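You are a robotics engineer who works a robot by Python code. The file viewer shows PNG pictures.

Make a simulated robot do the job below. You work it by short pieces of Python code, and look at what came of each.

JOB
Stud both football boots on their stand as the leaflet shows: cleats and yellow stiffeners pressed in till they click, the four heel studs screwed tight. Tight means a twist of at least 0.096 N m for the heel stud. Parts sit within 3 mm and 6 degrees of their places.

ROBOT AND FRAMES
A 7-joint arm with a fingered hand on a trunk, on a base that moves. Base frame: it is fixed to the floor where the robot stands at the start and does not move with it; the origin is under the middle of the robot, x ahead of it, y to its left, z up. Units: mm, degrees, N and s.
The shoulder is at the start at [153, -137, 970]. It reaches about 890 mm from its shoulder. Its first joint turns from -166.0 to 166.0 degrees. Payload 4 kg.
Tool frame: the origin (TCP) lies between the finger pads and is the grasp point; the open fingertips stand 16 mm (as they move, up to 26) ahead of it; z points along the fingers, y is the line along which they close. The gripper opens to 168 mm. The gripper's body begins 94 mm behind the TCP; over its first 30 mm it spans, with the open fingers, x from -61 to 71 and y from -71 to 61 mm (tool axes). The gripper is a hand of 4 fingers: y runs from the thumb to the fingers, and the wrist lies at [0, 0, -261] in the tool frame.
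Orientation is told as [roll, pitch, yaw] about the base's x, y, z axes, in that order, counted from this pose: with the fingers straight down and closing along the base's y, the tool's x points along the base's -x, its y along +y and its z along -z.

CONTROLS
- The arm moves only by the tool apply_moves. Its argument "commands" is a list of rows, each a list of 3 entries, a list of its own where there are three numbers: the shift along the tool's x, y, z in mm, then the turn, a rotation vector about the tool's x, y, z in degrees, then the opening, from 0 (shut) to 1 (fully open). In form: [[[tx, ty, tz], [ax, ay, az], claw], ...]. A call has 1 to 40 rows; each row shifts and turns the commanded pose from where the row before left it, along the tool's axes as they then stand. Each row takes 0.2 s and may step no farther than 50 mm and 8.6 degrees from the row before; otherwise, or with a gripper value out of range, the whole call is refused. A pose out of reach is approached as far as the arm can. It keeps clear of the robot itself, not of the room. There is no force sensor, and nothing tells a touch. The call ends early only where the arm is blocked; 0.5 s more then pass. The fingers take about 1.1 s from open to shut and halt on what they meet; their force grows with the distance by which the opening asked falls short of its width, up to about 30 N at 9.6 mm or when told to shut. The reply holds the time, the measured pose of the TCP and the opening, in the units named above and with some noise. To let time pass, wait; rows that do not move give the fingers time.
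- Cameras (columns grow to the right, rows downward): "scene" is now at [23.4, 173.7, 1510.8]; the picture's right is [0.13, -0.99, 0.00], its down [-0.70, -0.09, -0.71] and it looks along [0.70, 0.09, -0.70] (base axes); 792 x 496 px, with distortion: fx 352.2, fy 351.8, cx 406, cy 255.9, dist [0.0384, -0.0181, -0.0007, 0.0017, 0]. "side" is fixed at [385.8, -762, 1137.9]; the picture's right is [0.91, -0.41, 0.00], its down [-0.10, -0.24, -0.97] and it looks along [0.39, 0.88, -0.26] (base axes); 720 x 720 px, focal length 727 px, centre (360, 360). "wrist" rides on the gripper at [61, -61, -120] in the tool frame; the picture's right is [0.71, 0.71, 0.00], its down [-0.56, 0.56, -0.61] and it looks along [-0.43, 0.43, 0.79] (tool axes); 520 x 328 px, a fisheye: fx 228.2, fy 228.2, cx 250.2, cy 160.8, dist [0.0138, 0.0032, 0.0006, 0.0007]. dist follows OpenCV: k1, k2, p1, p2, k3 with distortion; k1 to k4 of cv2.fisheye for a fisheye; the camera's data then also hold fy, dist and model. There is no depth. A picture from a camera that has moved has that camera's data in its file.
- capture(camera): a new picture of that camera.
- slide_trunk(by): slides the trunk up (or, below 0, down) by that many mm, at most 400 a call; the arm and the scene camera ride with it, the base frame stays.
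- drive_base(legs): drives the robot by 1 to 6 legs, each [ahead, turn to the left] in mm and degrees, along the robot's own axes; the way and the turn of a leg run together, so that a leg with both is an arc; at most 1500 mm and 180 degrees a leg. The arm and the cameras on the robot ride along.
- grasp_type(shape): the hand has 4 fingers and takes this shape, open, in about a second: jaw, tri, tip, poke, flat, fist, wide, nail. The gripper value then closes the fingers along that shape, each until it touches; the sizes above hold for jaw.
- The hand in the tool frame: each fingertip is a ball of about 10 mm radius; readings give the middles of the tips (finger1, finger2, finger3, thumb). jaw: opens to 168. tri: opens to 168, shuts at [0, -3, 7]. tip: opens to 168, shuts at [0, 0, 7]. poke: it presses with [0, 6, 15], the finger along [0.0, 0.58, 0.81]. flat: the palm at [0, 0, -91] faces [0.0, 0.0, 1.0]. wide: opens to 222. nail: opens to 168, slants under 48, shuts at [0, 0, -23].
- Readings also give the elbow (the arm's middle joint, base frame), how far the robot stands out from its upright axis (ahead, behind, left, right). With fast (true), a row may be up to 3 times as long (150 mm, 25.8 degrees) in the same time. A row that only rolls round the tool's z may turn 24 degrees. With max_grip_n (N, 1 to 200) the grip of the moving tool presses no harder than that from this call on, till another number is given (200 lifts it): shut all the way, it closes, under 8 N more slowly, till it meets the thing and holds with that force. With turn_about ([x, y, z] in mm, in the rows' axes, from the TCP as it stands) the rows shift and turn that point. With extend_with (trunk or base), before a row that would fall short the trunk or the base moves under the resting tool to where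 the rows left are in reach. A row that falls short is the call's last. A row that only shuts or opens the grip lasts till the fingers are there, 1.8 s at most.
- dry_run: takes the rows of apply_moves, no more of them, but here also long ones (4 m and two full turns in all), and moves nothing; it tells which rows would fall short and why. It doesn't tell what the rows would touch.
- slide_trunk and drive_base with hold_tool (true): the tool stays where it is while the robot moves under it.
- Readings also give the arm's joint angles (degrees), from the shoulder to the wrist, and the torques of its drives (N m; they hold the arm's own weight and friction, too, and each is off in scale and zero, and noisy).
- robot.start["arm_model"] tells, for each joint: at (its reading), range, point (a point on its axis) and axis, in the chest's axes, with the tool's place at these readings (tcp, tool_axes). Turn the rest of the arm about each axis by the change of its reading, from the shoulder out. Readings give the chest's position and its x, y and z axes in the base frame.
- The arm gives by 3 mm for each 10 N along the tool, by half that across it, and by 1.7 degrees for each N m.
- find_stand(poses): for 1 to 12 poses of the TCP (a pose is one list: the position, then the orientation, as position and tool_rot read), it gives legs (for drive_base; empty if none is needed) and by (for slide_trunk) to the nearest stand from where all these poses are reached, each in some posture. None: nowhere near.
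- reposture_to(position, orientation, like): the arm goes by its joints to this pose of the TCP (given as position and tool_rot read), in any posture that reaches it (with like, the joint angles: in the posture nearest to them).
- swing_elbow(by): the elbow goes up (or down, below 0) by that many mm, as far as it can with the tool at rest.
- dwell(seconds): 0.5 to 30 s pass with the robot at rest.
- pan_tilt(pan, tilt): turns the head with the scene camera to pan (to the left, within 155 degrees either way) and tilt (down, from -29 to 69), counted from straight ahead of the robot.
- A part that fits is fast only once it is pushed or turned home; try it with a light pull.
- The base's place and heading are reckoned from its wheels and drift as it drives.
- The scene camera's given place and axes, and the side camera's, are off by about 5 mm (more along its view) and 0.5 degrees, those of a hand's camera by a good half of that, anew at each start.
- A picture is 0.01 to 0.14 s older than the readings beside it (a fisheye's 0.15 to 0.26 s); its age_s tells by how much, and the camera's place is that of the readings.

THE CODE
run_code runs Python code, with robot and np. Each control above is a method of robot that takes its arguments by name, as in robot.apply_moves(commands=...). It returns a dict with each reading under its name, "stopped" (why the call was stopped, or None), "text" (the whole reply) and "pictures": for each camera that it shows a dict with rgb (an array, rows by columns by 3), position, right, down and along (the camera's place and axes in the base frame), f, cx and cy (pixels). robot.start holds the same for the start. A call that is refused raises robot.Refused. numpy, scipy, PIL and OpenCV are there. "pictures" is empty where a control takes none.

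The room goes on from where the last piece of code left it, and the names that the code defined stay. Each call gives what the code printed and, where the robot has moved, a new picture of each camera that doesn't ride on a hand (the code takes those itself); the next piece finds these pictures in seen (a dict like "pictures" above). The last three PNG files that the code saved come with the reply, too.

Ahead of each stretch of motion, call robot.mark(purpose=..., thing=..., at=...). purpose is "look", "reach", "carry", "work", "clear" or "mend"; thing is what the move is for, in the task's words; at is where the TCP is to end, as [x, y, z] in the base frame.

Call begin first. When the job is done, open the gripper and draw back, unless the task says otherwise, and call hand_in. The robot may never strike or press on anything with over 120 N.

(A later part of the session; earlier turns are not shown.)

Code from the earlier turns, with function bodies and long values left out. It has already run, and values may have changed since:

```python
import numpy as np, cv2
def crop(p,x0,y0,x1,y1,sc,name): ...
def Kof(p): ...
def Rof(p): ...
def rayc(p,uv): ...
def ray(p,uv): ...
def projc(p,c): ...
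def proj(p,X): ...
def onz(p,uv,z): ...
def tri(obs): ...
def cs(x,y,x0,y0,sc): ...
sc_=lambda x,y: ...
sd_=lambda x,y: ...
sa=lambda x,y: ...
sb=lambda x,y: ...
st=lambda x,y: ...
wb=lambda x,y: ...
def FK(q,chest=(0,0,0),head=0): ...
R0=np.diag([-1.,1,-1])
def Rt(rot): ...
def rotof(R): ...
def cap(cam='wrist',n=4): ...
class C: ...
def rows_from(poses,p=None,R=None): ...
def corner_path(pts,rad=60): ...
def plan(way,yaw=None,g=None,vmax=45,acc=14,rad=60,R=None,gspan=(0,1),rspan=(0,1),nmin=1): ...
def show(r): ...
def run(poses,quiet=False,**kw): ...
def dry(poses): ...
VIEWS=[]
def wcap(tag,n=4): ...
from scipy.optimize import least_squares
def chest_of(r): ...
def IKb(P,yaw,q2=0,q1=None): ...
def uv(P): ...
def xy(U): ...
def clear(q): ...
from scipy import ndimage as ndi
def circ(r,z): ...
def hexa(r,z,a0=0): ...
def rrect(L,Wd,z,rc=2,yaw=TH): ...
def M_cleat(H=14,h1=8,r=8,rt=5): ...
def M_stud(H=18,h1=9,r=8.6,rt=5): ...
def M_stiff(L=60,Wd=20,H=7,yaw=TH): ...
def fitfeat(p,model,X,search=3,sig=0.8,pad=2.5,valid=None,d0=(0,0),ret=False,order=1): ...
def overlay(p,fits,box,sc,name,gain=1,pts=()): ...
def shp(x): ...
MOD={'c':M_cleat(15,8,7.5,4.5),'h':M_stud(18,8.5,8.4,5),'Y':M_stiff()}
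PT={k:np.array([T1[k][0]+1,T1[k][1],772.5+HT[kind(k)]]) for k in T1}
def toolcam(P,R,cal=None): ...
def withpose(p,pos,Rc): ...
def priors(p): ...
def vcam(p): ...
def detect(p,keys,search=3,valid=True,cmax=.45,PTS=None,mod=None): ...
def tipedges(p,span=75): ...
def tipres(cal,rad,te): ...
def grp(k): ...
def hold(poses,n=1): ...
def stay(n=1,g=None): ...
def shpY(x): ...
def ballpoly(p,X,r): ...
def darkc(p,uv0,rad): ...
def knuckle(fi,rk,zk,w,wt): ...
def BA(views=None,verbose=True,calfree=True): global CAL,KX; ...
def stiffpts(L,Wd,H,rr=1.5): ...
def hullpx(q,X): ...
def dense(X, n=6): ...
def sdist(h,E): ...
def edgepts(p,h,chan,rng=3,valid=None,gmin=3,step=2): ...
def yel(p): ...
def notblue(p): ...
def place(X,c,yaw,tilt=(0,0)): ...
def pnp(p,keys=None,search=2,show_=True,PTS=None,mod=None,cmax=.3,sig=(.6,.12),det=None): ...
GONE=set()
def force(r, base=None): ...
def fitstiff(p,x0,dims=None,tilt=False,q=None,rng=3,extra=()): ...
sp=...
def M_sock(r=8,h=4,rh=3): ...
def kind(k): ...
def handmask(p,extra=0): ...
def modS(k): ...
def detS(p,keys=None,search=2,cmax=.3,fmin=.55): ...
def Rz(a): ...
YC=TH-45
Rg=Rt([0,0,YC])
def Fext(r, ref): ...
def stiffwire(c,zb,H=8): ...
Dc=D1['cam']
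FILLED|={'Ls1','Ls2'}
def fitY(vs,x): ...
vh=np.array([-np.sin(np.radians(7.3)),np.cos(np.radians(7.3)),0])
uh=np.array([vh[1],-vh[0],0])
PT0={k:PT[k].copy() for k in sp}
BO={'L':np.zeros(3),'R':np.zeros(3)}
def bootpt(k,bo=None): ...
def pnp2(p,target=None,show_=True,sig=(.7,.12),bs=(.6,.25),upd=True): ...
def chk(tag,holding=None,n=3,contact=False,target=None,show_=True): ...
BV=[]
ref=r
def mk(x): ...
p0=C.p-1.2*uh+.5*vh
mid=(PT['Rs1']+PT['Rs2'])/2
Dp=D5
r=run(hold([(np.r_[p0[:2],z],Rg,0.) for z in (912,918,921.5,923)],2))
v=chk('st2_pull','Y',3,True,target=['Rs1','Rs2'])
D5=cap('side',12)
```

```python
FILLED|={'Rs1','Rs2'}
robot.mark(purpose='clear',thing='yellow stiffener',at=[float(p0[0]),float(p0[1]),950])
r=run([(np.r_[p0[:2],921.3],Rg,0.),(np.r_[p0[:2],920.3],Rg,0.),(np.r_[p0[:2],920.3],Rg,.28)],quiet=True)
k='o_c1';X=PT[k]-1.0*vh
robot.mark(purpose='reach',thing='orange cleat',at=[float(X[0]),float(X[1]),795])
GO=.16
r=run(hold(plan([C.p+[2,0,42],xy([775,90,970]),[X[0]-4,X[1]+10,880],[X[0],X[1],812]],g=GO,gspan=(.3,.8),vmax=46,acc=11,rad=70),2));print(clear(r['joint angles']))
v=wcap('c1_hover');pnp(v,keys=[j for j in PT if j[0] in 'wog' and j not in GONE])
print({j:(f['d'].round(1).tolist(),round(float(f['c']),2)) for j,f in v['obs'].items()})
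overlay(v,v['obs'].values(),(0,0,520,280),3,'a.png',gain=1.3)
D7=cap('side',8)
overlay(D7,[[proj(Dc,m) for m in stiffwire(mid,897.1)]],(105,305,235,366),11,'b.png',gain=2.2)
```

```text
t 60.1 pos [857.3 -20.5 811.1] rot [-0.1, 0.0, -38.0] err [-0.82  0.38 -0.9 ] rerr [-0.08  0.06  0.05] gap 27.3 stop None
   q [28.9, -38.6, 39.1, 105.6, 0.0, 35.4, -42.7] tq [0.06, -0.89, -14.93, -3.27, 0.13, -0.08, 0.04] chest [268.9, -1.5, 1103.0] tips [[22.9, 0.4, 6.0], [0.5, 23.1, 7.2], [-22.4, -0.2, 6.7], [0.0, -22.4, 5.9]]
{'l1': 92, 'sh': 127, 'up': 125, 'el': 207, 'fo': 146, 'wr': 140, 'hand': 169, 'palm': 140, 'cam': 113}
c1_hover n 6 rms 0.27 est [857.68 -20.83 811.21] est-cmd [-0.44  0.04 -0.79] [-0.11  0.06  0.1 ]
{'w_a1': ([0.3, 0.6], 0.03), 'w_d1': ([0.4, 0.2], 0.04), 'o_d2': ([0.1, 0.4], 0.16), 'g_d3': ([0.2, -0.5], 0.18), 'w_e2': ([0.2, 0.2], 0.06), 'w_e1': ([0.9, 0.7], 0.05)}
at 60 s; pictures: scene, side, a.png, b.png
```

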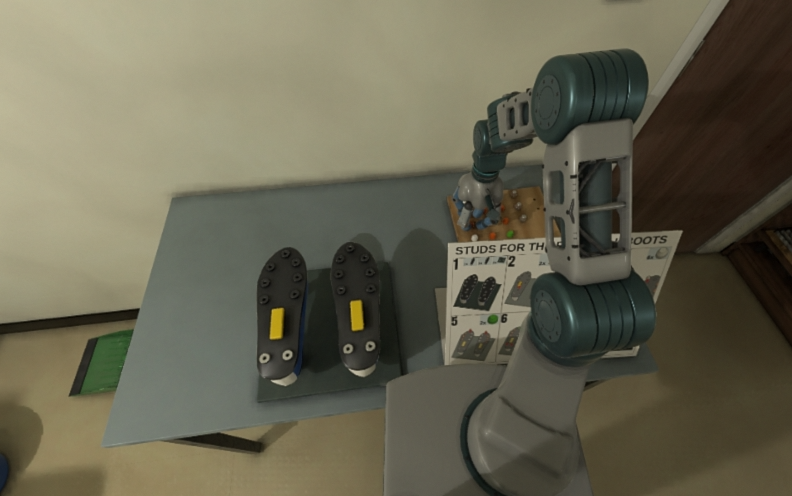

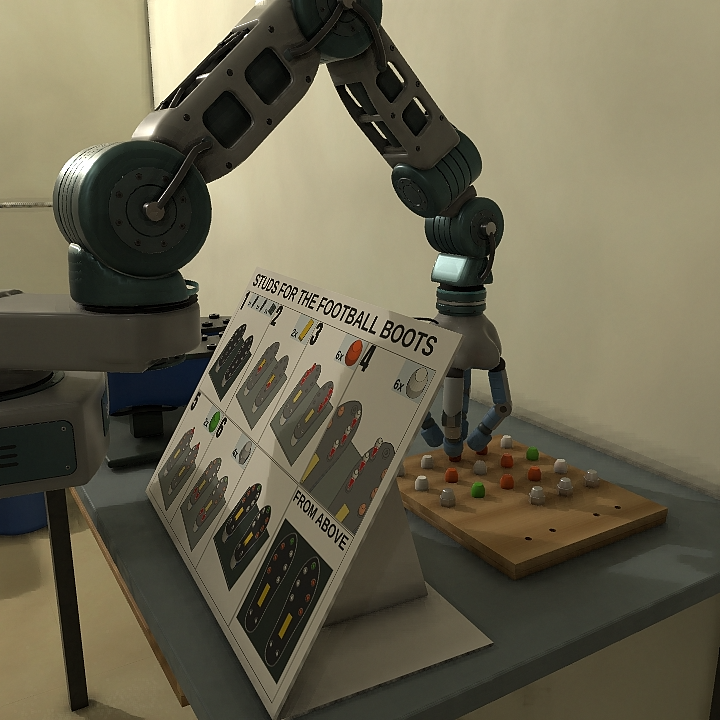

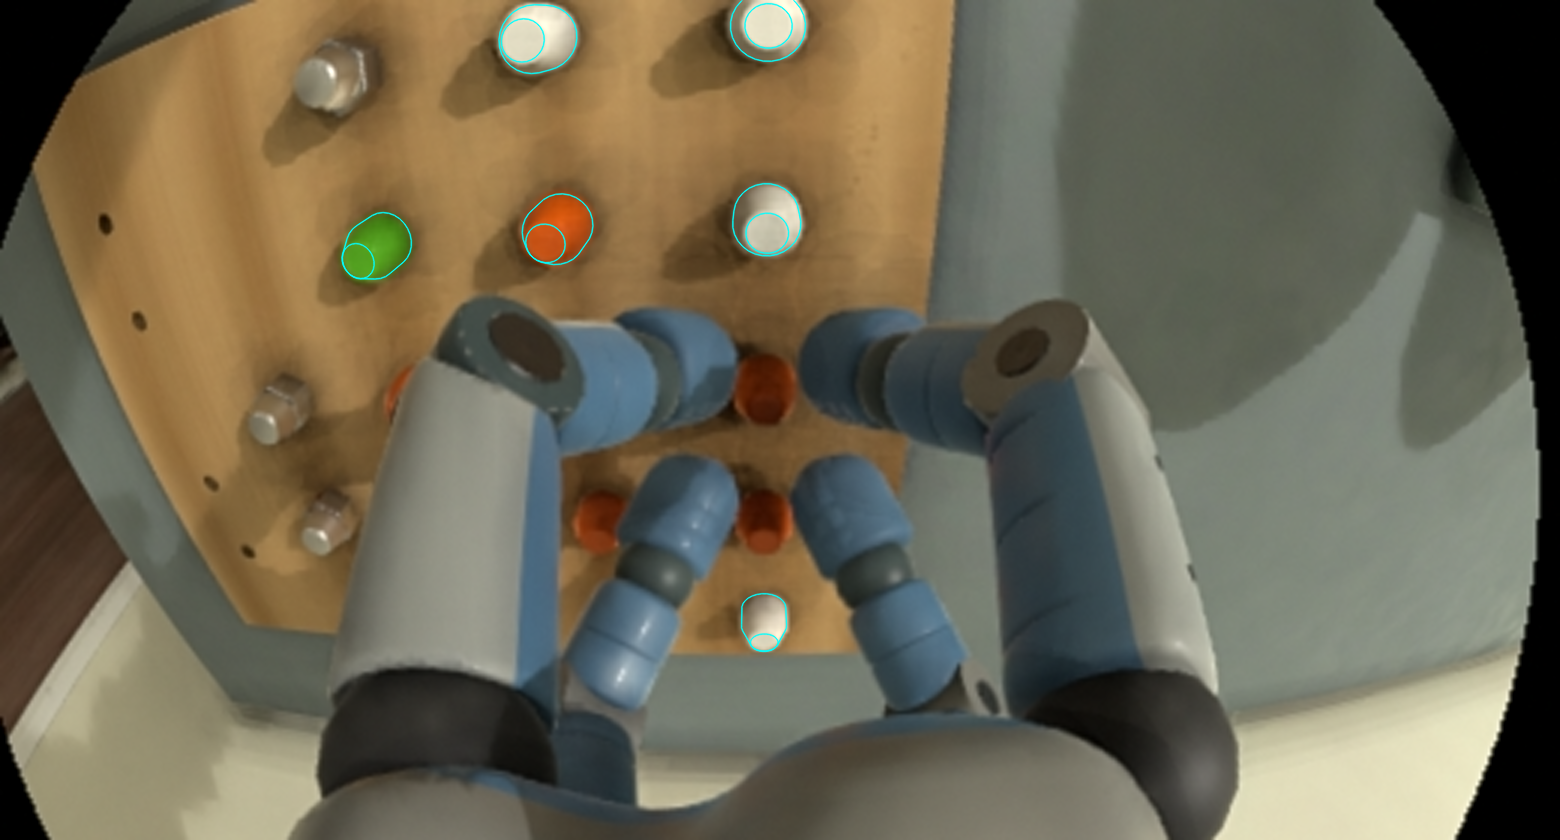

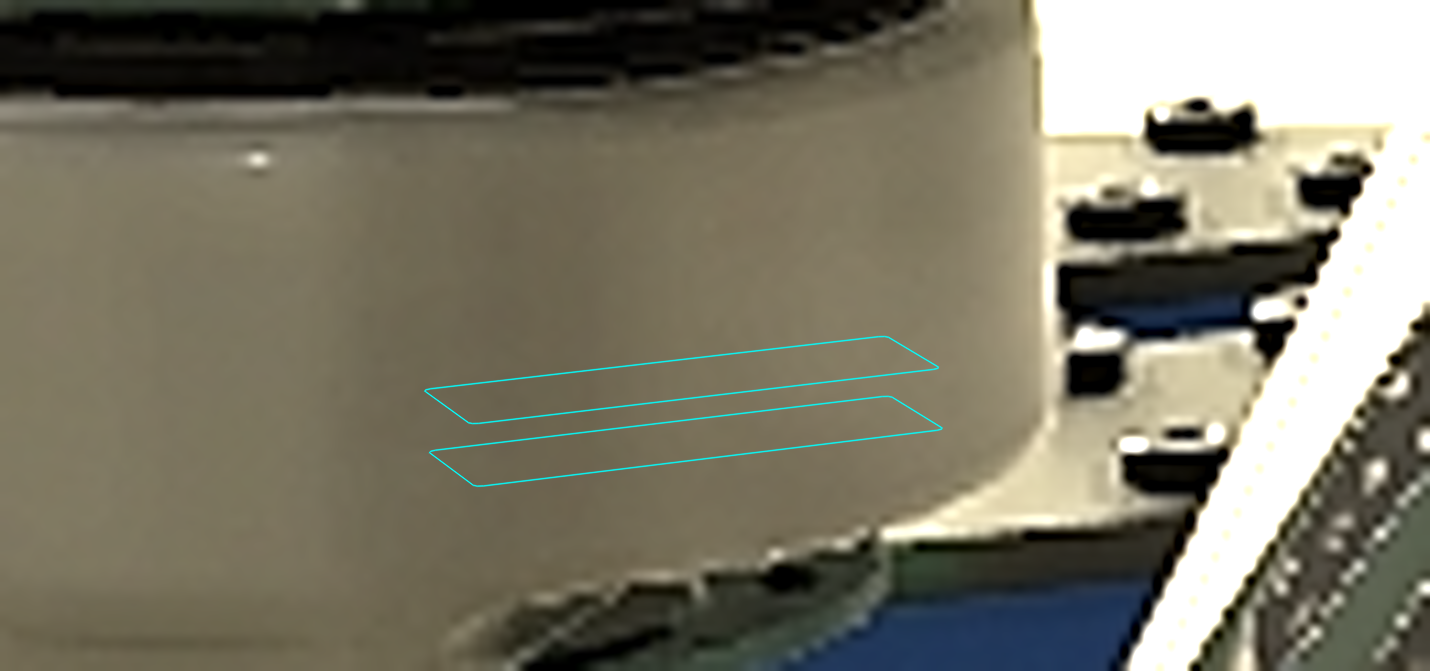

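```python
d=X-v['est'][0];p0=C.p+[d[0],d[1],0];zg=795.0-(v['est'][0][2]-C.p[2])*.7;print(p0,zg)
r=run([(np.r_[p0[:2],z],Rg,GO) for z in (806,799,zg)]+[(np.r_[p0[:2],zg],Rg,0.)]*3,max_grip_n=6)
def cleatfit(v,X0=(0,1,-4.5),box=None):
    q=withpose(v,*toolcam(np.zeros(3),R0));return fitfeat(q,MOD['c'],np.array(X0,float),search=3,valid=notblue2(v),sig=.85,pad=1.5)
def notblue2(p): im=p['rgbf'];return ~ndi.binary_dilation((im[...,2]>im[...,0]+3),iterations=1)
G=wcap('c1_grip');pnp(G,keys=[j for j in PT if j[0] in 'wog' and j not in GONE and j!=k])
print('cleat in hand by tray',Rz(-YC)@(PT[k]-G['est'][0]))
q=vcam(G)
overlay(G,[[proj(q,m+PT[k]) for m in MOD['c']]],(220,110,290,180),14,'a.png',gain=2)
overlay(G,[],(220,110,290,180),14,'b.png',gain=2)
D3=cap('side',6);overlay(D3,[],(410,405,510,485),12,'c.png',gain=1.6)
```

```text
[858.56 -20.92 812.  ] 795.5517044848165
t 62.5 pos [859.4 -20.7 796.9] rot [-0.1, 0.0, -38.0] err [0.84 0.22 1.35] rerr [-0.08  0.06  0.05] gap 11.9 stop None
   q [28.7, -38.2, 41.7, 104.9, 0.0, 33.5, -42.9] tq [-0.36, -0.6, -14.94, -3.37, 0.03, 0.01, 0.05] chest [268.9, -1.5, 1103.0] tips [[14.9, 0.2, 5.5], [0.2, 14.0, 7.2], [-13.2, -0.1, 6.9], [-0.6, -15.7, 5.6]]
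c1_grip n 6 rms 0.41 est [858.76 -20.8  795.95] est-cmd [0.2  0.12 0.4 ] [-0.13  0.08 -0.01]
cleat in hand by tray [-1.17  0.25 -5.62]
at 63 s; pictures: scene, side, a.png, b.png, c.png
```

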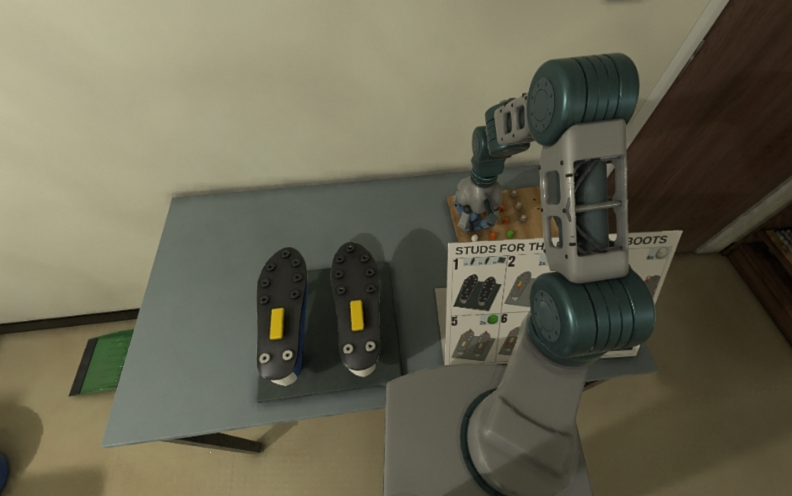

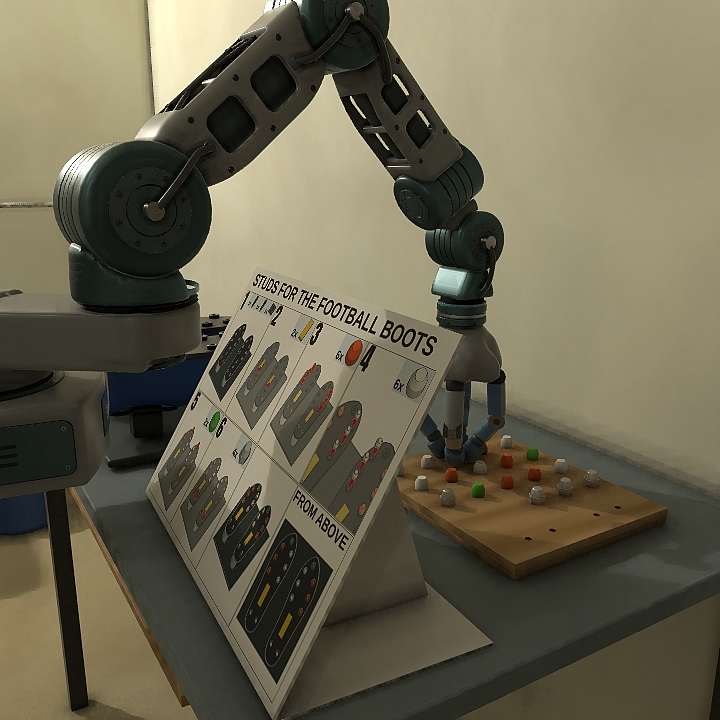

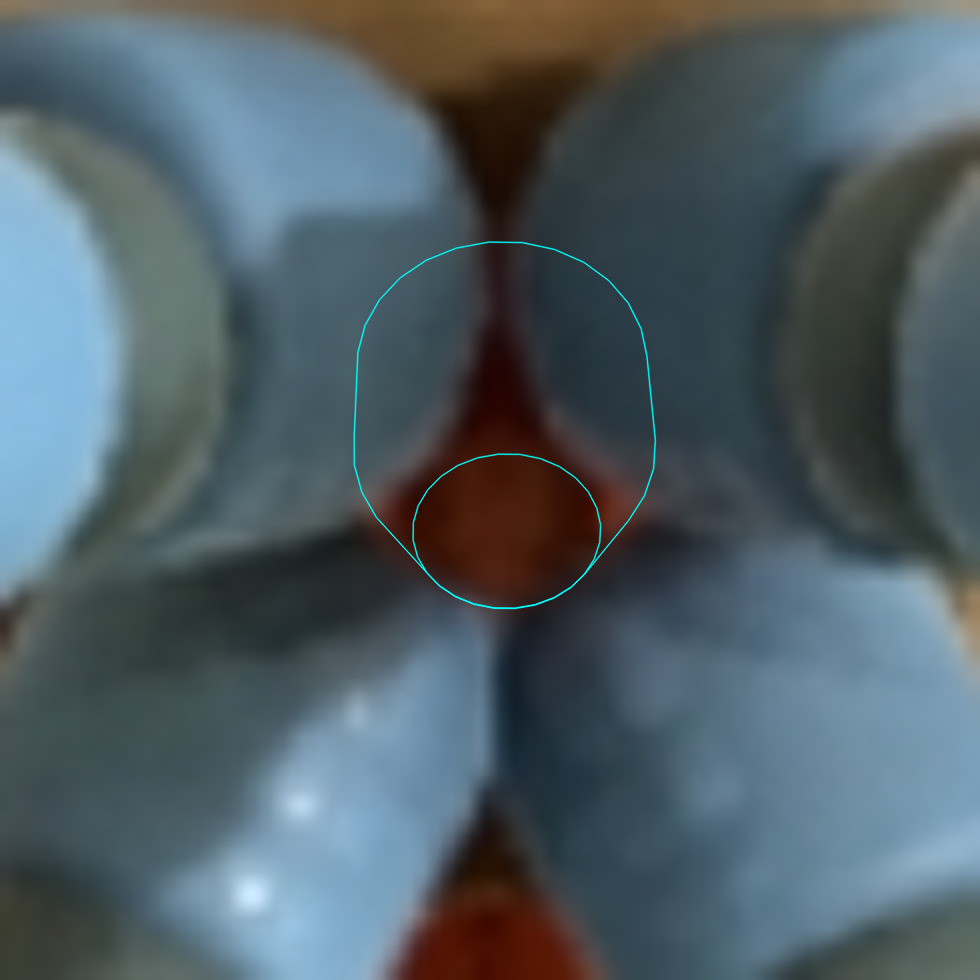

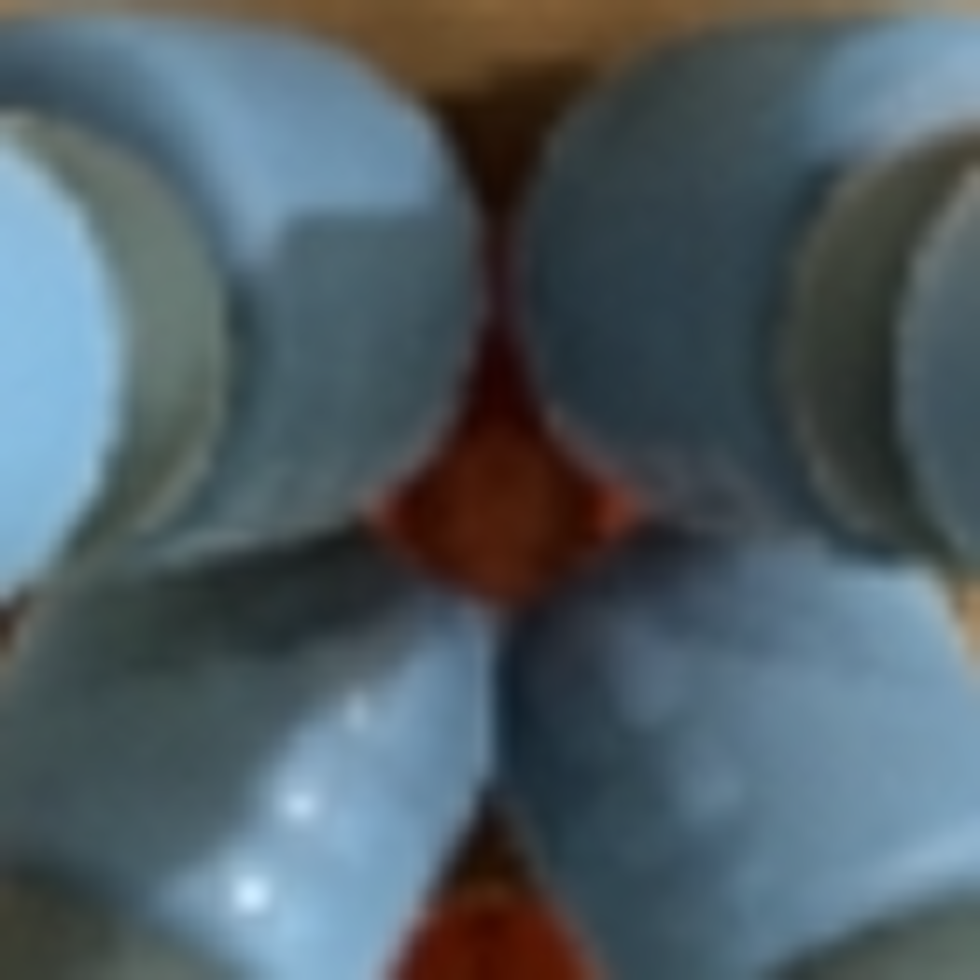

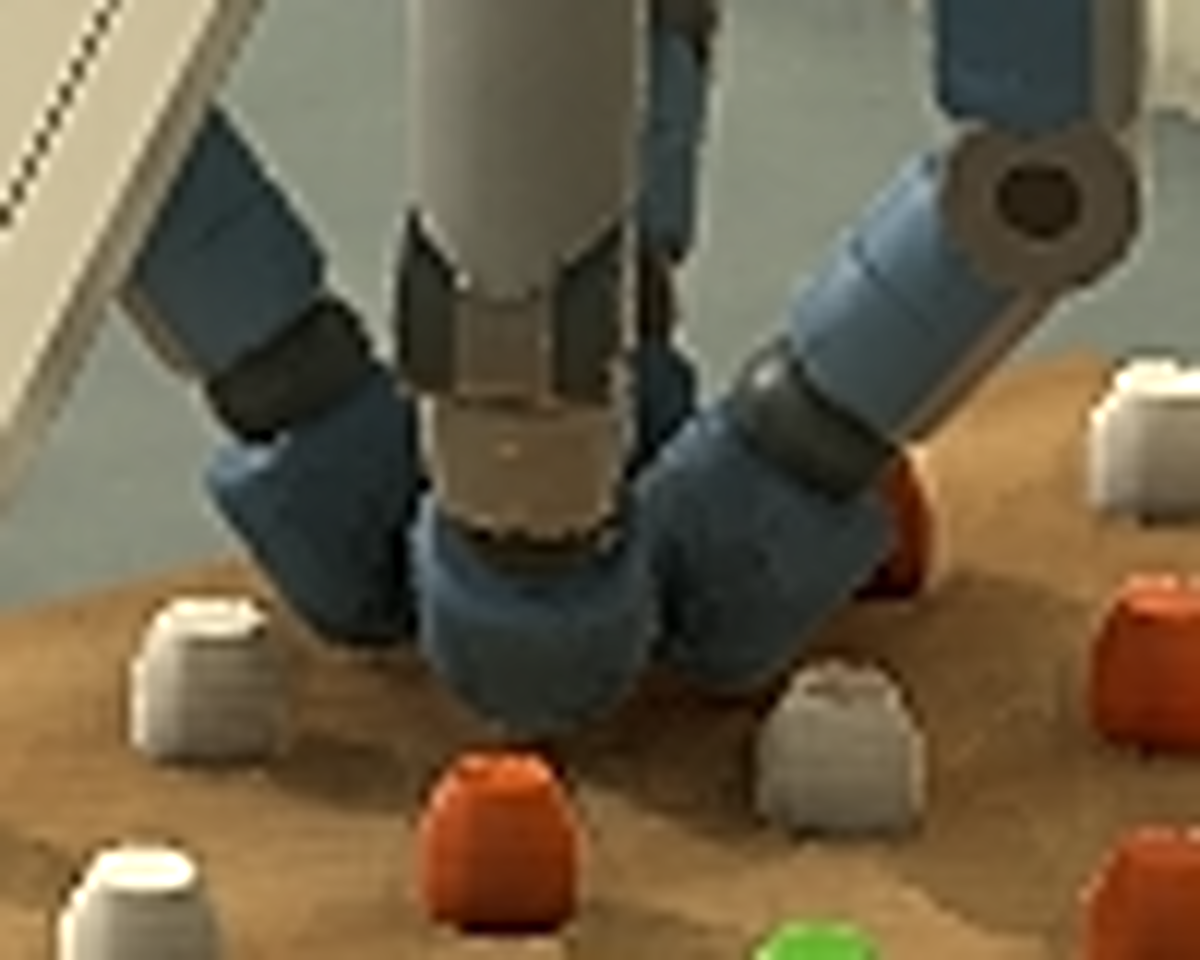

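```python
GONE.add(k)
robot.mark(purpose='carry',thing='orange cleat',at=[float(PT['Lo1'][0]),float(PT['Lo1'][1]),918])
r=run(hold([(np.r_[p0[:2],z],Rg,0.) for z in (798.5,804,812,824,838)],2))
L=wcap('c1_lift');pnp(L,keys=[j for j in PT if j[0] in 'wog' and j not in GONE])
overlay(L,[],(220,85,290,180),12,'b.png',gain=2)
D3=cap('side',6);overlay(D3,[],(410,385,510,475),12,'c.png',gain=1.6)
```

```text
t 64.0 pos [859.8 -21.3 838. ] rot [-0.1, 0.0, -38.0] err [ 1.24 -0.38  0.  ] rerr [-0.08  0.06  0.05] gap 11.9 stop None
   q [28.7, -38.2, 35.1, 105.7, 0.0, 39.2, -43.0] tq [-0.48, -0.6, -14.52, -3.62, 0.0, -0.01, 0.06] chest [269.0, -1.5, 1103.0] tips [[14.9, 0.2, 5.5], [0.2, 14.0, 7.2], [-13.2, -0.1, 6.9], [-0.6, -15.7, 5.6]]
c1_lift n 5 rms 0.22 est [858.88 -21.69 838.09] est-cmd [ 0.31 -0.77  0.09] [-0.08  0.03  0.17]
at 64 s; pictures: scene, side, b.png, c.png
```

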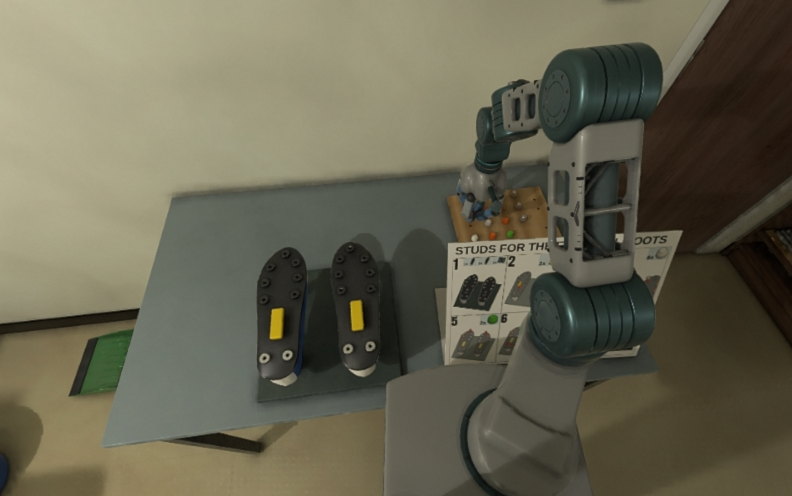

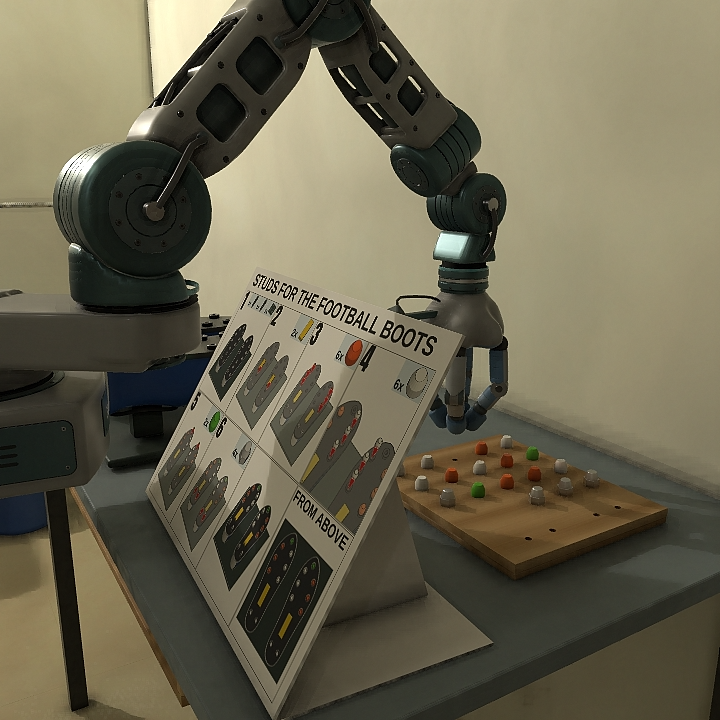

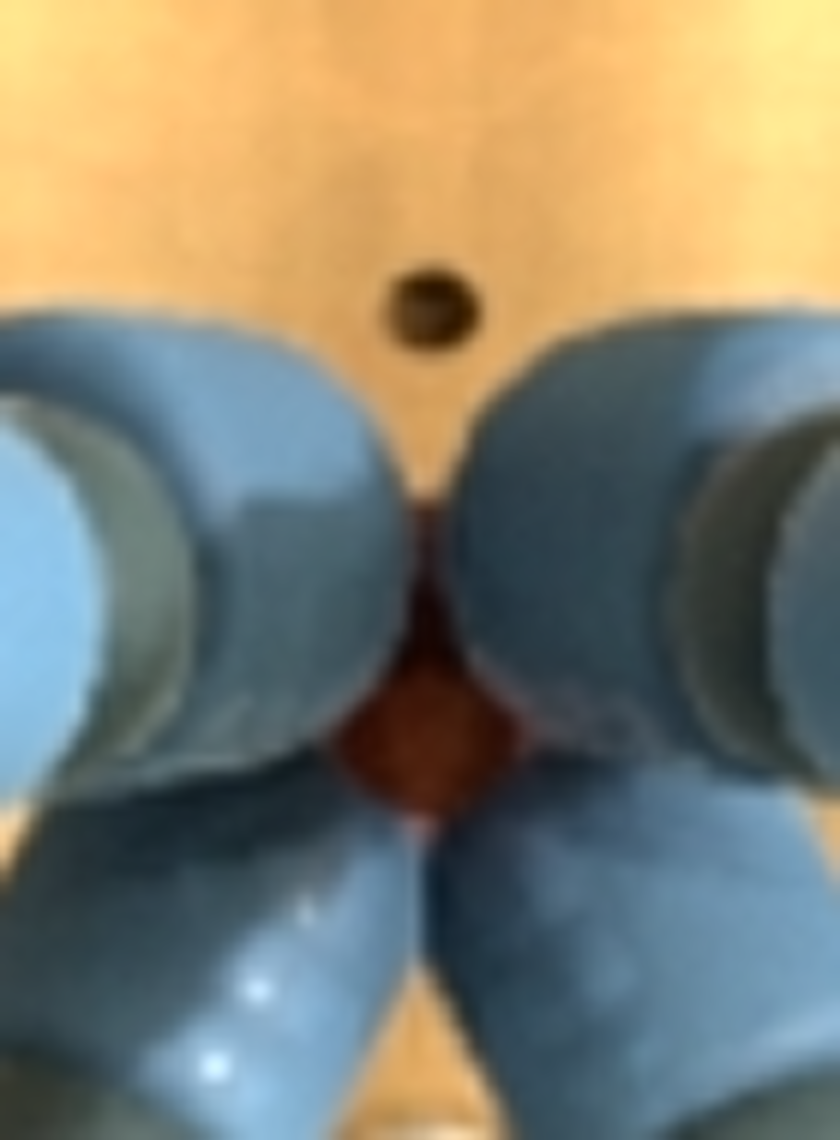

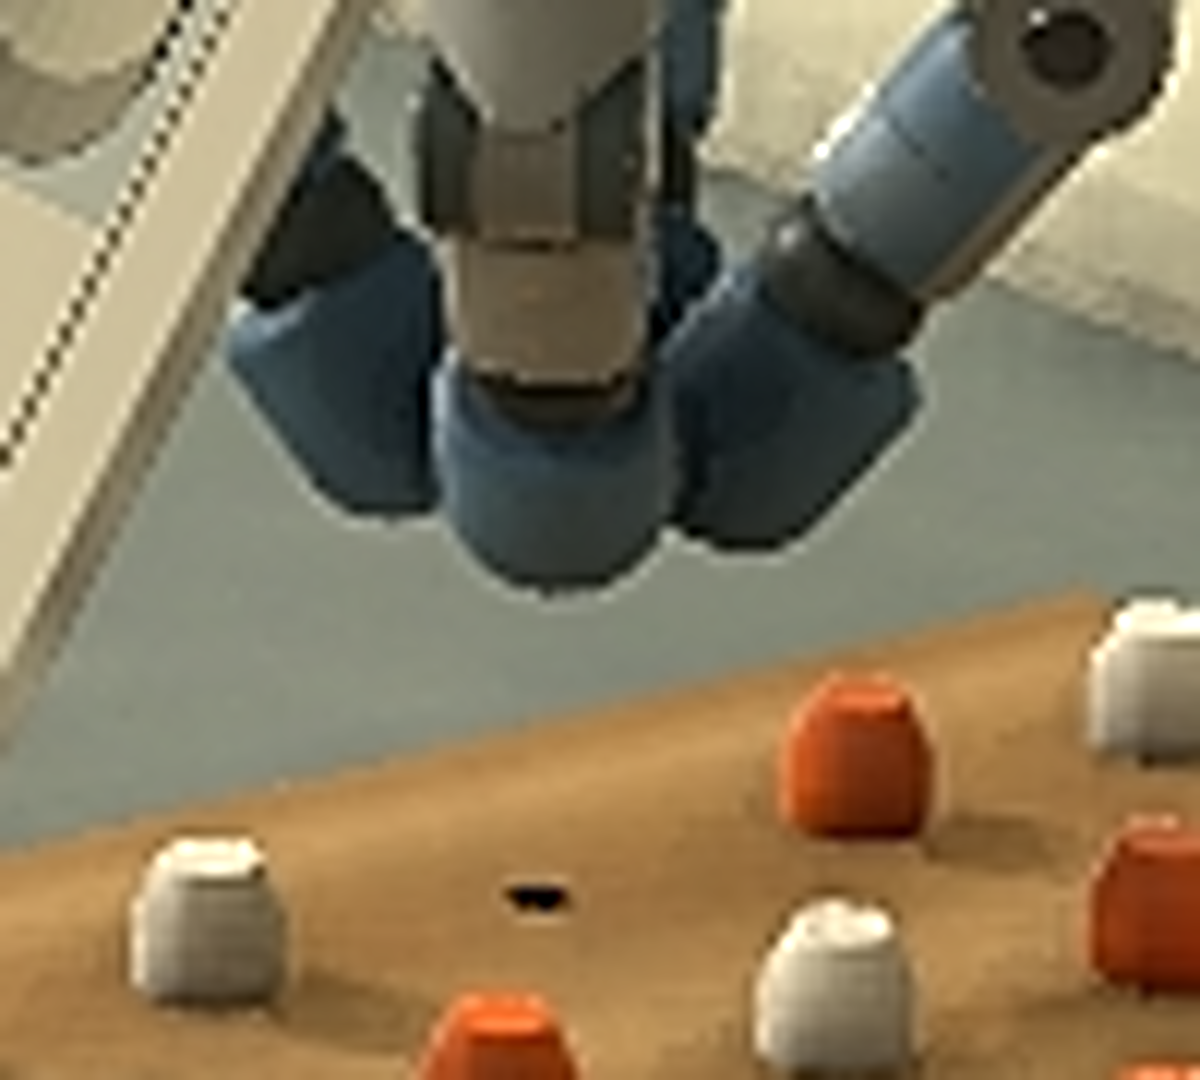

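```python
hh=onz(vcam(L),darkc(L,cs(433,310,220,85,12),3.6),775.3)[0];print(hh,PT[k],'in hand',Rz(-YC)@(hh-G['est'][0]))
names=['h1','h2','s1','s2','o1','o2','o3','i1','i2','i3','t'];mir={'h1':'h2','h2':'h1'}
A=np.array([PT0['L'+n][:2] for n in names]);B=np.array([PT0['R'+mir.get(n,n)][:2] for n in names])*[1,-1]
def rigid(A,B):
    a=A-A.mean(0);b=B-B.mean(0);t=np.arctan2((b[:,0]*a[:,1]-b[:,1]*a[:,0]).sum(),(a*b).sum());R=Rz(np.degrees(t))[:2,:2];return R,A.mean(0)-R@B.mean(0)
Rm2,tm=rigid(A,B);Bm=B@Rm2.T+tm
print(dict(zip(names,(A-Bm).round(2).tolist())))
loc=((A+Bm)/2-(A[2]+A[3])/2)@Rz(6.95)[:2,:2];print(dict(zip(names,loc.round(2).tolist())))
```

```text
[857.74 -19.85 775.3 ] [857.99 -19.88 790.33] in hand [ -1.39   0.12 -20.65]
{'h1': [-0.19, 0.12], 'h2': [-0.21, 0.04], 's1': [-0.1, 0.07], 's2': [0.08, -0.18], 'o1': [0.04, -0.16], 'o2': [0.08, -0.13], 'o3': [0.08, 0.16], 'i1': [0.14, -0.1], 'i2': [0.09, -0.12], 'i3': [-0.1, 0.32], 't': [0.08, -0.01]}
{'h1': [-62.05, 20.18], 'h2': [-61.99, -20.61], 's1': [-17.02, -0.05], 's2': [17.03, 0.11], 'o1': [57.1, 31.1], 'o2': [94.92, 32.08], 'o3': [131.9, 24.13], 'i1': [60.98, -29.02], 'i2': [99.13, -32.86], 'i3': [136.05, -28.96], 't': [160.99, -5.97]}
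at 64 s; pictures: none, as the robot has not moved
```

```python
ideal={'h1':(-62,20.4),'h2':(-62,-20.6),'s1':(-17,0),'s2':(17,0),'o1':(57,31),'o2':(95,32),'o3':(132,24),'i1':(61,-29),'i2':(99,-33),'i3':(136,-29),'t':(161,-6)}
I_=np.array([ideal[n] for n in names],float)
for b in 'LR':
    ks=[b+(n if b=='L' else mir.get(n,n)) for n in names];Ib=I_*[1,1 if b=='L' else -1]
    R_,t_=rigid(np.array([PT0[j][:2] for j in ks]),Ib)
    for j,xx in zip(ks,Ib): PT0[j]=np.r_[R_@xx+t_,897.1]
BO['R']=np.array([-1.,-.7,.2]);BO['L']=np.array([.8,1.2,.25])
for j in sp: PT[j]=bootpt(j)
CLEAT={}   # socket -> height of the cleat's top over the socket
def detS(p,keys=None,search=2,cmax=.3,fmin=.55):
    q=vcam(p) if p.get('model')=='fisheye' else p.get('cam',p);v=handmask(p) if p.get('model')=='fisheye' else None;out={}
    for k in keys or [k for k in sp if k not in FILLED or k in CLEAT]:
        X=PT[k]+[0,0,CLEAT.get(k,0)];c=proj(q,X)[0]
        if not(8<c[0]<q['rgb'].shape[1]-8 and 7<c[1]<q['rgb'].shape[0]-8): continue
        if v is not None and not v[int(c[1]),int(c[0])]: continue
        if k in CLEAT:
            if np.hypot(c[0]-256,c[1]-163)>215: continue
            f=fitfeat(q,MOD['h' if k[1]=='h' else 'c'],X,search=search,valid=v,sig=.85,pad=2)
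            if f and f['c']<.2 and f['frac']>.7: f['s']=.45;f['dz']=CLEAT[k];out[k]=f
            continue
        # skip sockets hidden behind parts that are already on
        hid=False
        for j in CLEAT:
            if np.linalg.norm(PT[j]-PT[k])<70:
                hp=hullpx(q,MOD['c'][0]+PT[j]+[0,0,CLEAT[j]]);rp=proj(q,circ(7,0)+PT[k])
                if sdist(hp,rp).min()<1 and np.linalg.norm(PT[j]-q['position'])<np.linalg.norm(PT[k]-q['position']): hid=True
        if hid: continue
        q2=dict(q);ring=proj(q,circ(6,0)+PT[k]);g=q['rgbf'];vals=np.array([ndi.map_coordinates(g[...,j],[ring[:,1],ring[:,0]],order=1,mode='nearest') for j in range(3)])
        q2['rgbf']=np.minimum(g,np.percentile(vals,65,axis=1)*1.2+3)
        f=fitfeat(q2,modS(k),PT[k],search=search,valid=v,sig=.85 if v is not None else .6,pad=2)
        if f and f['c']<cmax and f['frac']>fmin: f['s']=.3 if f['frac']>.9 else .5;out[k]=f
    return out
def to_boot(sock,off,zh):
    tgt=PT[sock]-Rz(YC)@off;u0=uv(C.p);ut=uv(tgt)
    way=[np.r_[C.p[:2],max(C.p[2]+12,845)],xy([max(790,u0[0]-70),min(40,u0[1]+230),960]),np.r_[xy([ut[0]+22,ut[1]-40,0])[:2],966],np.r_[tgt[:2],zh+16],np.r_[tgt[:2],zh]]
    return tgt,way
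off=np.array([-1.3,.2,0]);sock='Lo1'
tgt,way=to_boot(sock,off,928)
robot.mark(purpose='carry',thing='orange cleat',at=[float(tgt[0]),float(tgt[1]),918])
Pp=hold(plan(way[1:],vmax=44,acc=9,rad=70),3);print(len(Pp),uv(np.array([x[0] for x in Pp])).round(0).tolist())
r=run(Pp);ref=r
v=chk('c1_hov',None,4,target=[sock]);print(v['res'])
overlay(v,v['obs'].values(),(0,0,520,260),3,'a.png',gain=1.3)
overlay(v,[],(220,85,290,180),12,'b.png',gain=2)
D5=cap('side',8);overlay(D5,[],(130,280,230,340),14,'c.png',gain=1.5)
```

```text
21 [[847.0, -123.0, 843.0], [842.0, -110.0, 852.0], [835.0, -90.0, 867.0], [826.0, -63.0, 886.0], [815.0, -31.0, 909.0], [803.0, 2.0, 932.0], [789.0, 37.0, 949.0], [774.0, 75.0, 959.0], [757.0, 112.0, 962.0], [739.0, 150.0, 962.0], [722.0, 188.0, 963.0], [705.0, 226.0, 964.0], [687.0, 264.0, 965.0], [670.0, 301.0, 964.0], [655.0, 332.0, 959.0], [644.0, 352.0, 949.0], [638.0, 362.0, 937.0], [638.0, 362.0, 928.0], [638.0, 362.0, 928.0], [638.0, 362.0, 928.0], [638.0, 362.0, 928.0]]
t 68.3 pos [586.7 440.6 928.9] rot [-0.2, 0.0, -38.0] err [-0.6   0.64  0.9 ] rerr [-0.16  0.12  0.05] gap 11.6 stop None
   q [-17.5, -59.0, 26.5, 98.4, 0.0, 55.1, 24.1] tq [0.12, -0.75, -14.39, -4.7, -0.07, -0.05, 0.04] chest [268.9, -1.3, 1103.6] tips [[14.9, 0.2, 5.5], [0.2, 13.0, 7.1], [-13.2, -0.1, 6.9], [-0.6, -15.7, 5.6]]
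c1_hov n 7 rms 0.17 est [586.28 439.82 928.03] est-cmd [-1.01 -0.14  0.03] [-0.08  0.09  0.06] boots [1.14 1.1  0.19] [-0.99 -0.53  0.12] rel [  0.49   1.   -30.93] sd [0.65 0.49 0.47]
{'Lo3': [0.1, -0.3], 'Ri1': [-0.1, 0.2], 'Ri2': [0.1, -0.1], 'Ro1': [-0.2, 0.1], 'Ro2': [0.1, -0.2], 'Ro3': [0.2, 0.1], 'Rt': [-0.2, -0.1]}
at 68 s; pictures: scene, side, a.png, b.png, c.png
```

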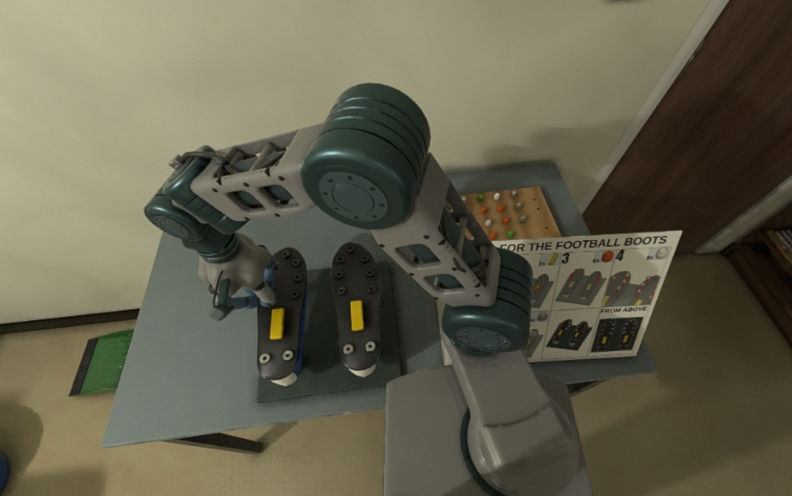

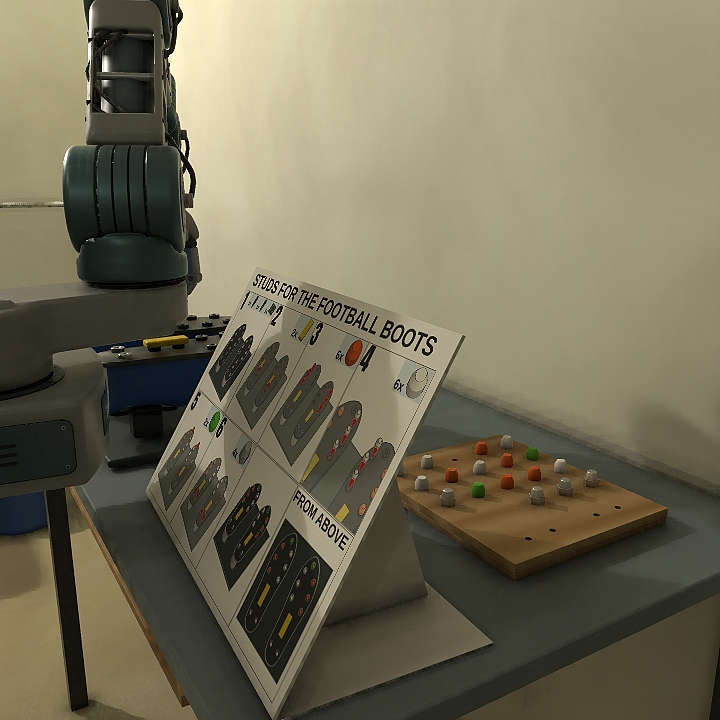

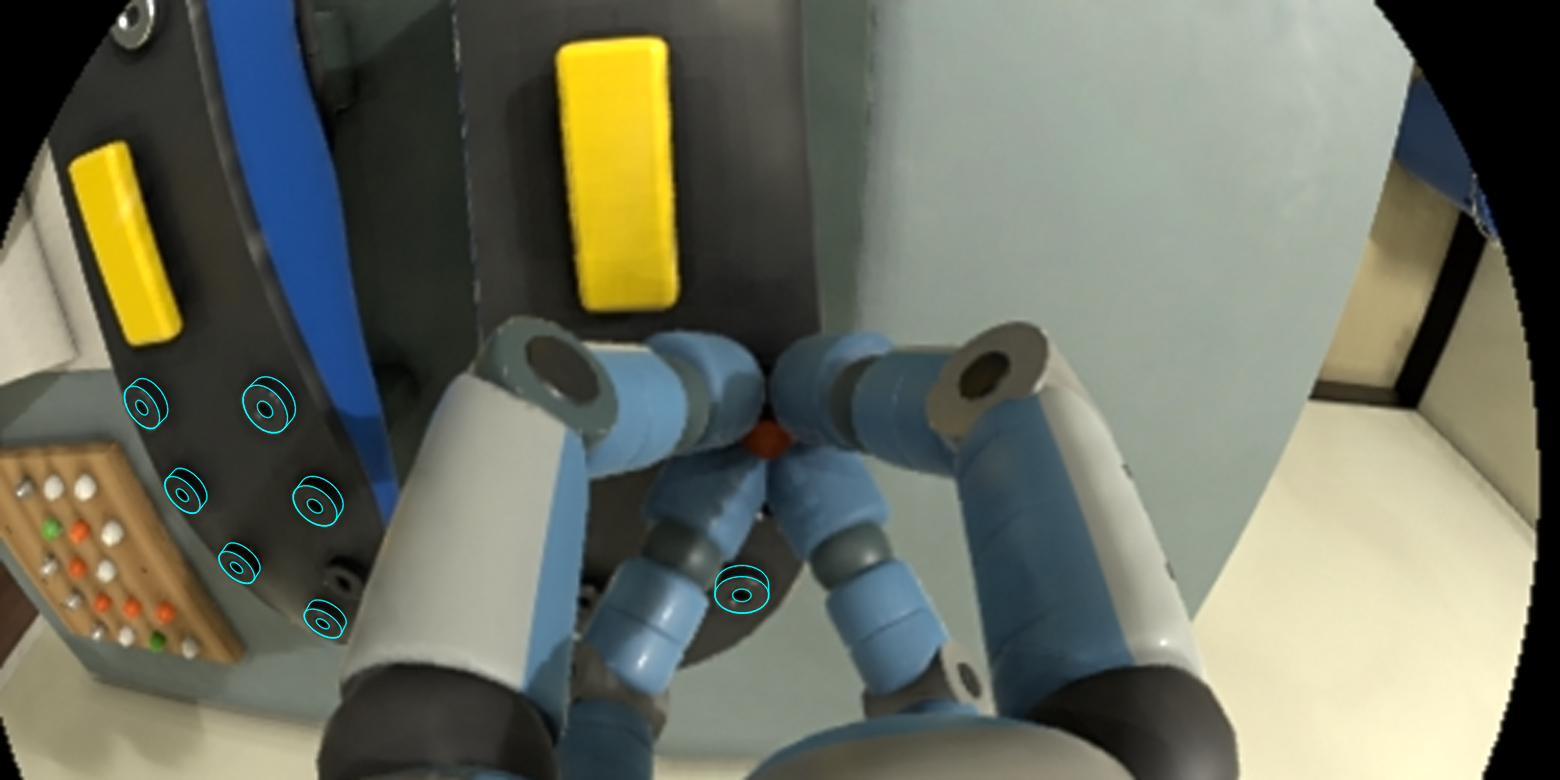

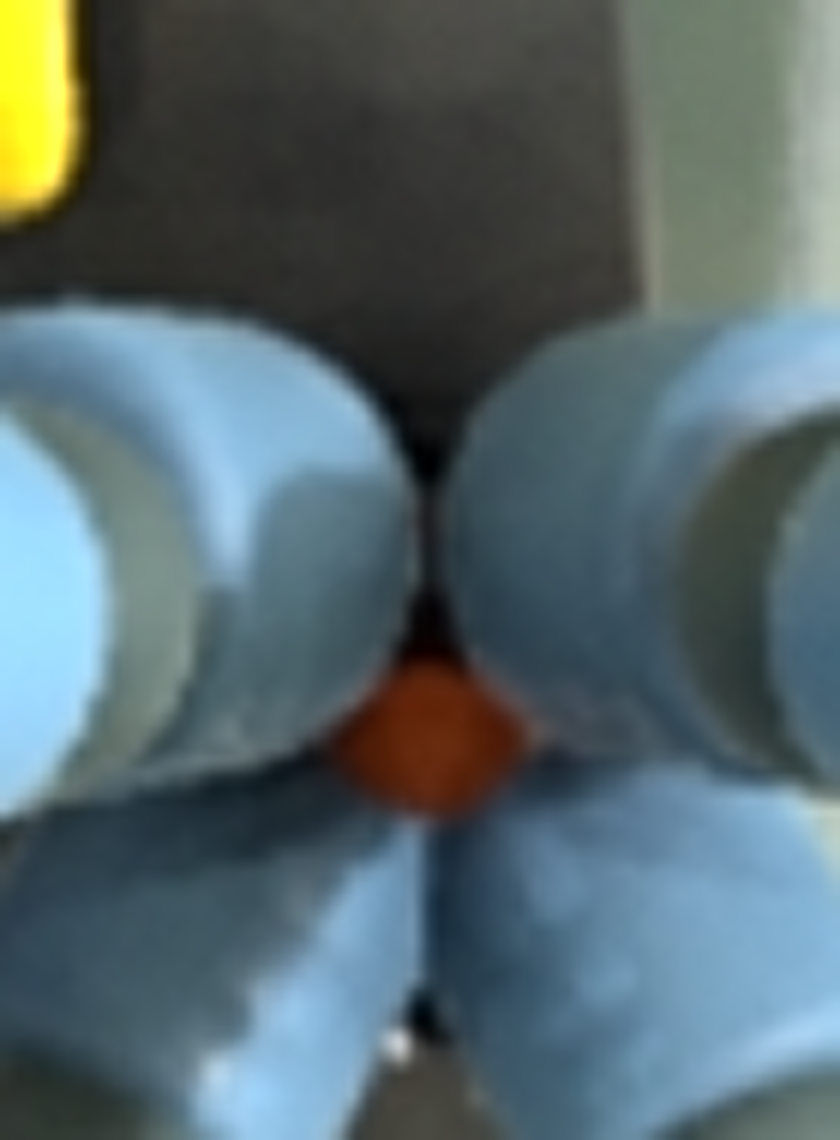

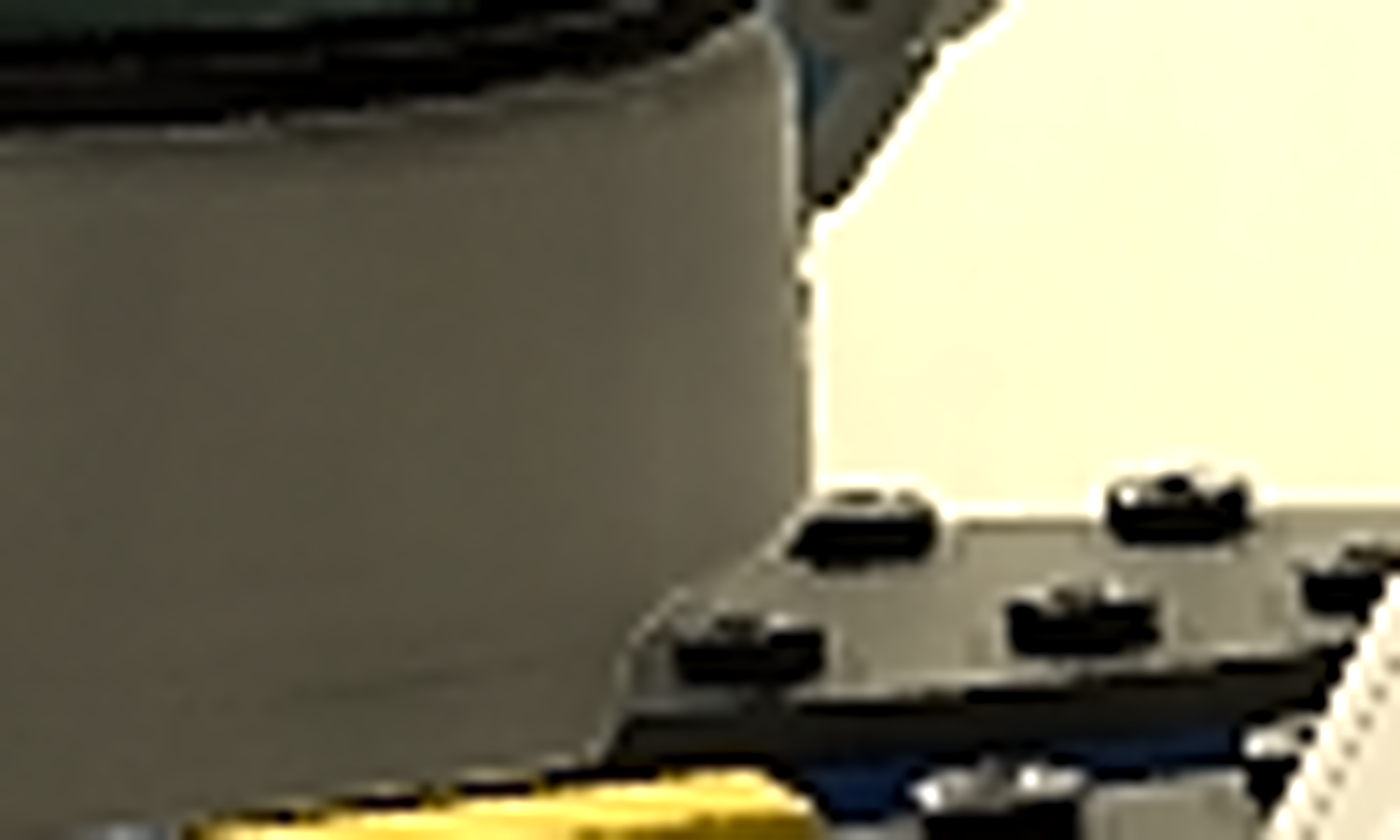

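```python
XS=dense(stiffpts(59.6,21.6,8.0))
for b in 'LR':
    PT0[b+'Y']=(PT0[b+'s1']+PT0[b+'s2'])/2
    PT[b+'Y']=bootpt(b+'Y')
YAW0={b:np.degrees(np.arctan2(*(PT0[b+'s2']-PT0[b+'s1'])[[1,0]])) for b in 'LR'}
YZ=9.3
def detY(p,bs='LR'):
    q=vcam(p);val=handmask(p)&notblue(p) ;out={}
    for b in bs:
        if b+'s1' not in FILLED: continue
        X=bootpt(b+'Y')+[0,0,YZ];c=proj(q,X)[0]
        if np.hypot(c[0]-256,c[1]-163)>215 or c[1]<3: continue
        h=hullpx(q,place(XS,X,YAW0[b]+BO[b][2]));d=np.zeros(3);im=p['rgbf'];ch=im[...,0]*.5+im[...,1]*.5-im[...,2]*.3
        val=handmask(p);val[:1]=False
        for it in range(2):
            E=edgepts(p,h+d[:2],ch,valid=val,rng=2.5,step=1.5,gmin=6)
            if len(E)<25: break
            o=least_squares(lambda y:np.r_[(sdist(h+y[:2],E)-y[2])/.25,y[:2]/3,y[2]/.3],d,loss='soft_l1');d=o.x
        if len(E)<25: continue
        sd=np.sqrt(np.diag(np.linalg.inv(o.jac.T@o.jac)))
        if sd[:2].max()>.25: continue
        out[b+'Y']=dict(uv=c+d[:2],s=.4,dz=YZ,polys=[h+d[:2]],d=d,c=np.std(sdist(h+d[:2],E)),sd=sd)
    return out
def chk(tag,holding=None,n=3,contact=False,target=None,show_=True,v=None):
    if v is None: v=wcap(tag,n);VIEWS.pop();v['holding']=holding;v['nocmd']=contact;BV.append(v)
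    sg=(1.0,.18) if contact else (.7,.12);v.pop('est',None)
    v['obs']=detS(v,search=2);v['obs'].update(detY(v));pnp2(v,show_=False,sig=sg,upd=False)
    v['obs']=detS(v,search=1);v['obs'].update(detY(v));pnp2(v,target,show_=show_,sig=sg,upd=not contact);return v
for w_ in BV[:4]:
    q=vcam(w_);f=detY(w_,'L')
    if f: X=onz(q,f['LY']['uv'],897.1+YZ)[0];print(w_['tag'],f['LY']['d'],round(f['LY']['c'],2),X-bootpt('LY',w_['bo']))
v=chk('',target=[sock],v=v);print(v['res']);print({j:(f['d'].round(2),round(f['c'],2)) for j,f in v['obs'].items() if j[1]=='Y'})
overlay(v,v['obs'].values(),(0,0,320,230),5,'a.png',gain=1.3)
print('need',v['rel'][:2]-(Rz(YC)@off)[:2])
```

```text
st2_hover [ 0.56 -0.2  -0.37] 0.27 [0.33 0.59 9.3 ]
st2_in [ 0.67  0.06 -0.42] 0.24 [0.37 0.49 9.3 ]
st2_press [ 0.41  0.2  -0.39] 0.23 [0.37 0.47 9.3 ]
st2_pull [ 0.12  0.16 -0.43] 0.23 [0.28 0.3  9.3 ]
c1_hov n 8 rms 0.14 est [586.36 440.   928.02] est-cmd [-0.94  0.04  0.02] [-0.08  0.07  0.02] boots [1.48 0.86 0.31] [-1.02 -0.34  0.05] rel [  0.68   0.57 -30.92] sd [0.29 0.24 0.44]
{'Lo3': [-0.1, -0.2], 'Ri1': [-0.1, 0.2], 'Ri2': [0.1, -0.1], 'Ro1': [-0.2, 0.1], 'Ro2': [0.1, -0.2], 'Ro3': [0.2, 0.1], 'Rt': [-0.2, -0.1], 'LY': [0.1, -0.0]}
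{'LY': (array([-0.74,  0.54,  0.06]), np.float64(0.27))}
need [ 1.58 -0.39]
at 68 s; pictures: a.png
```

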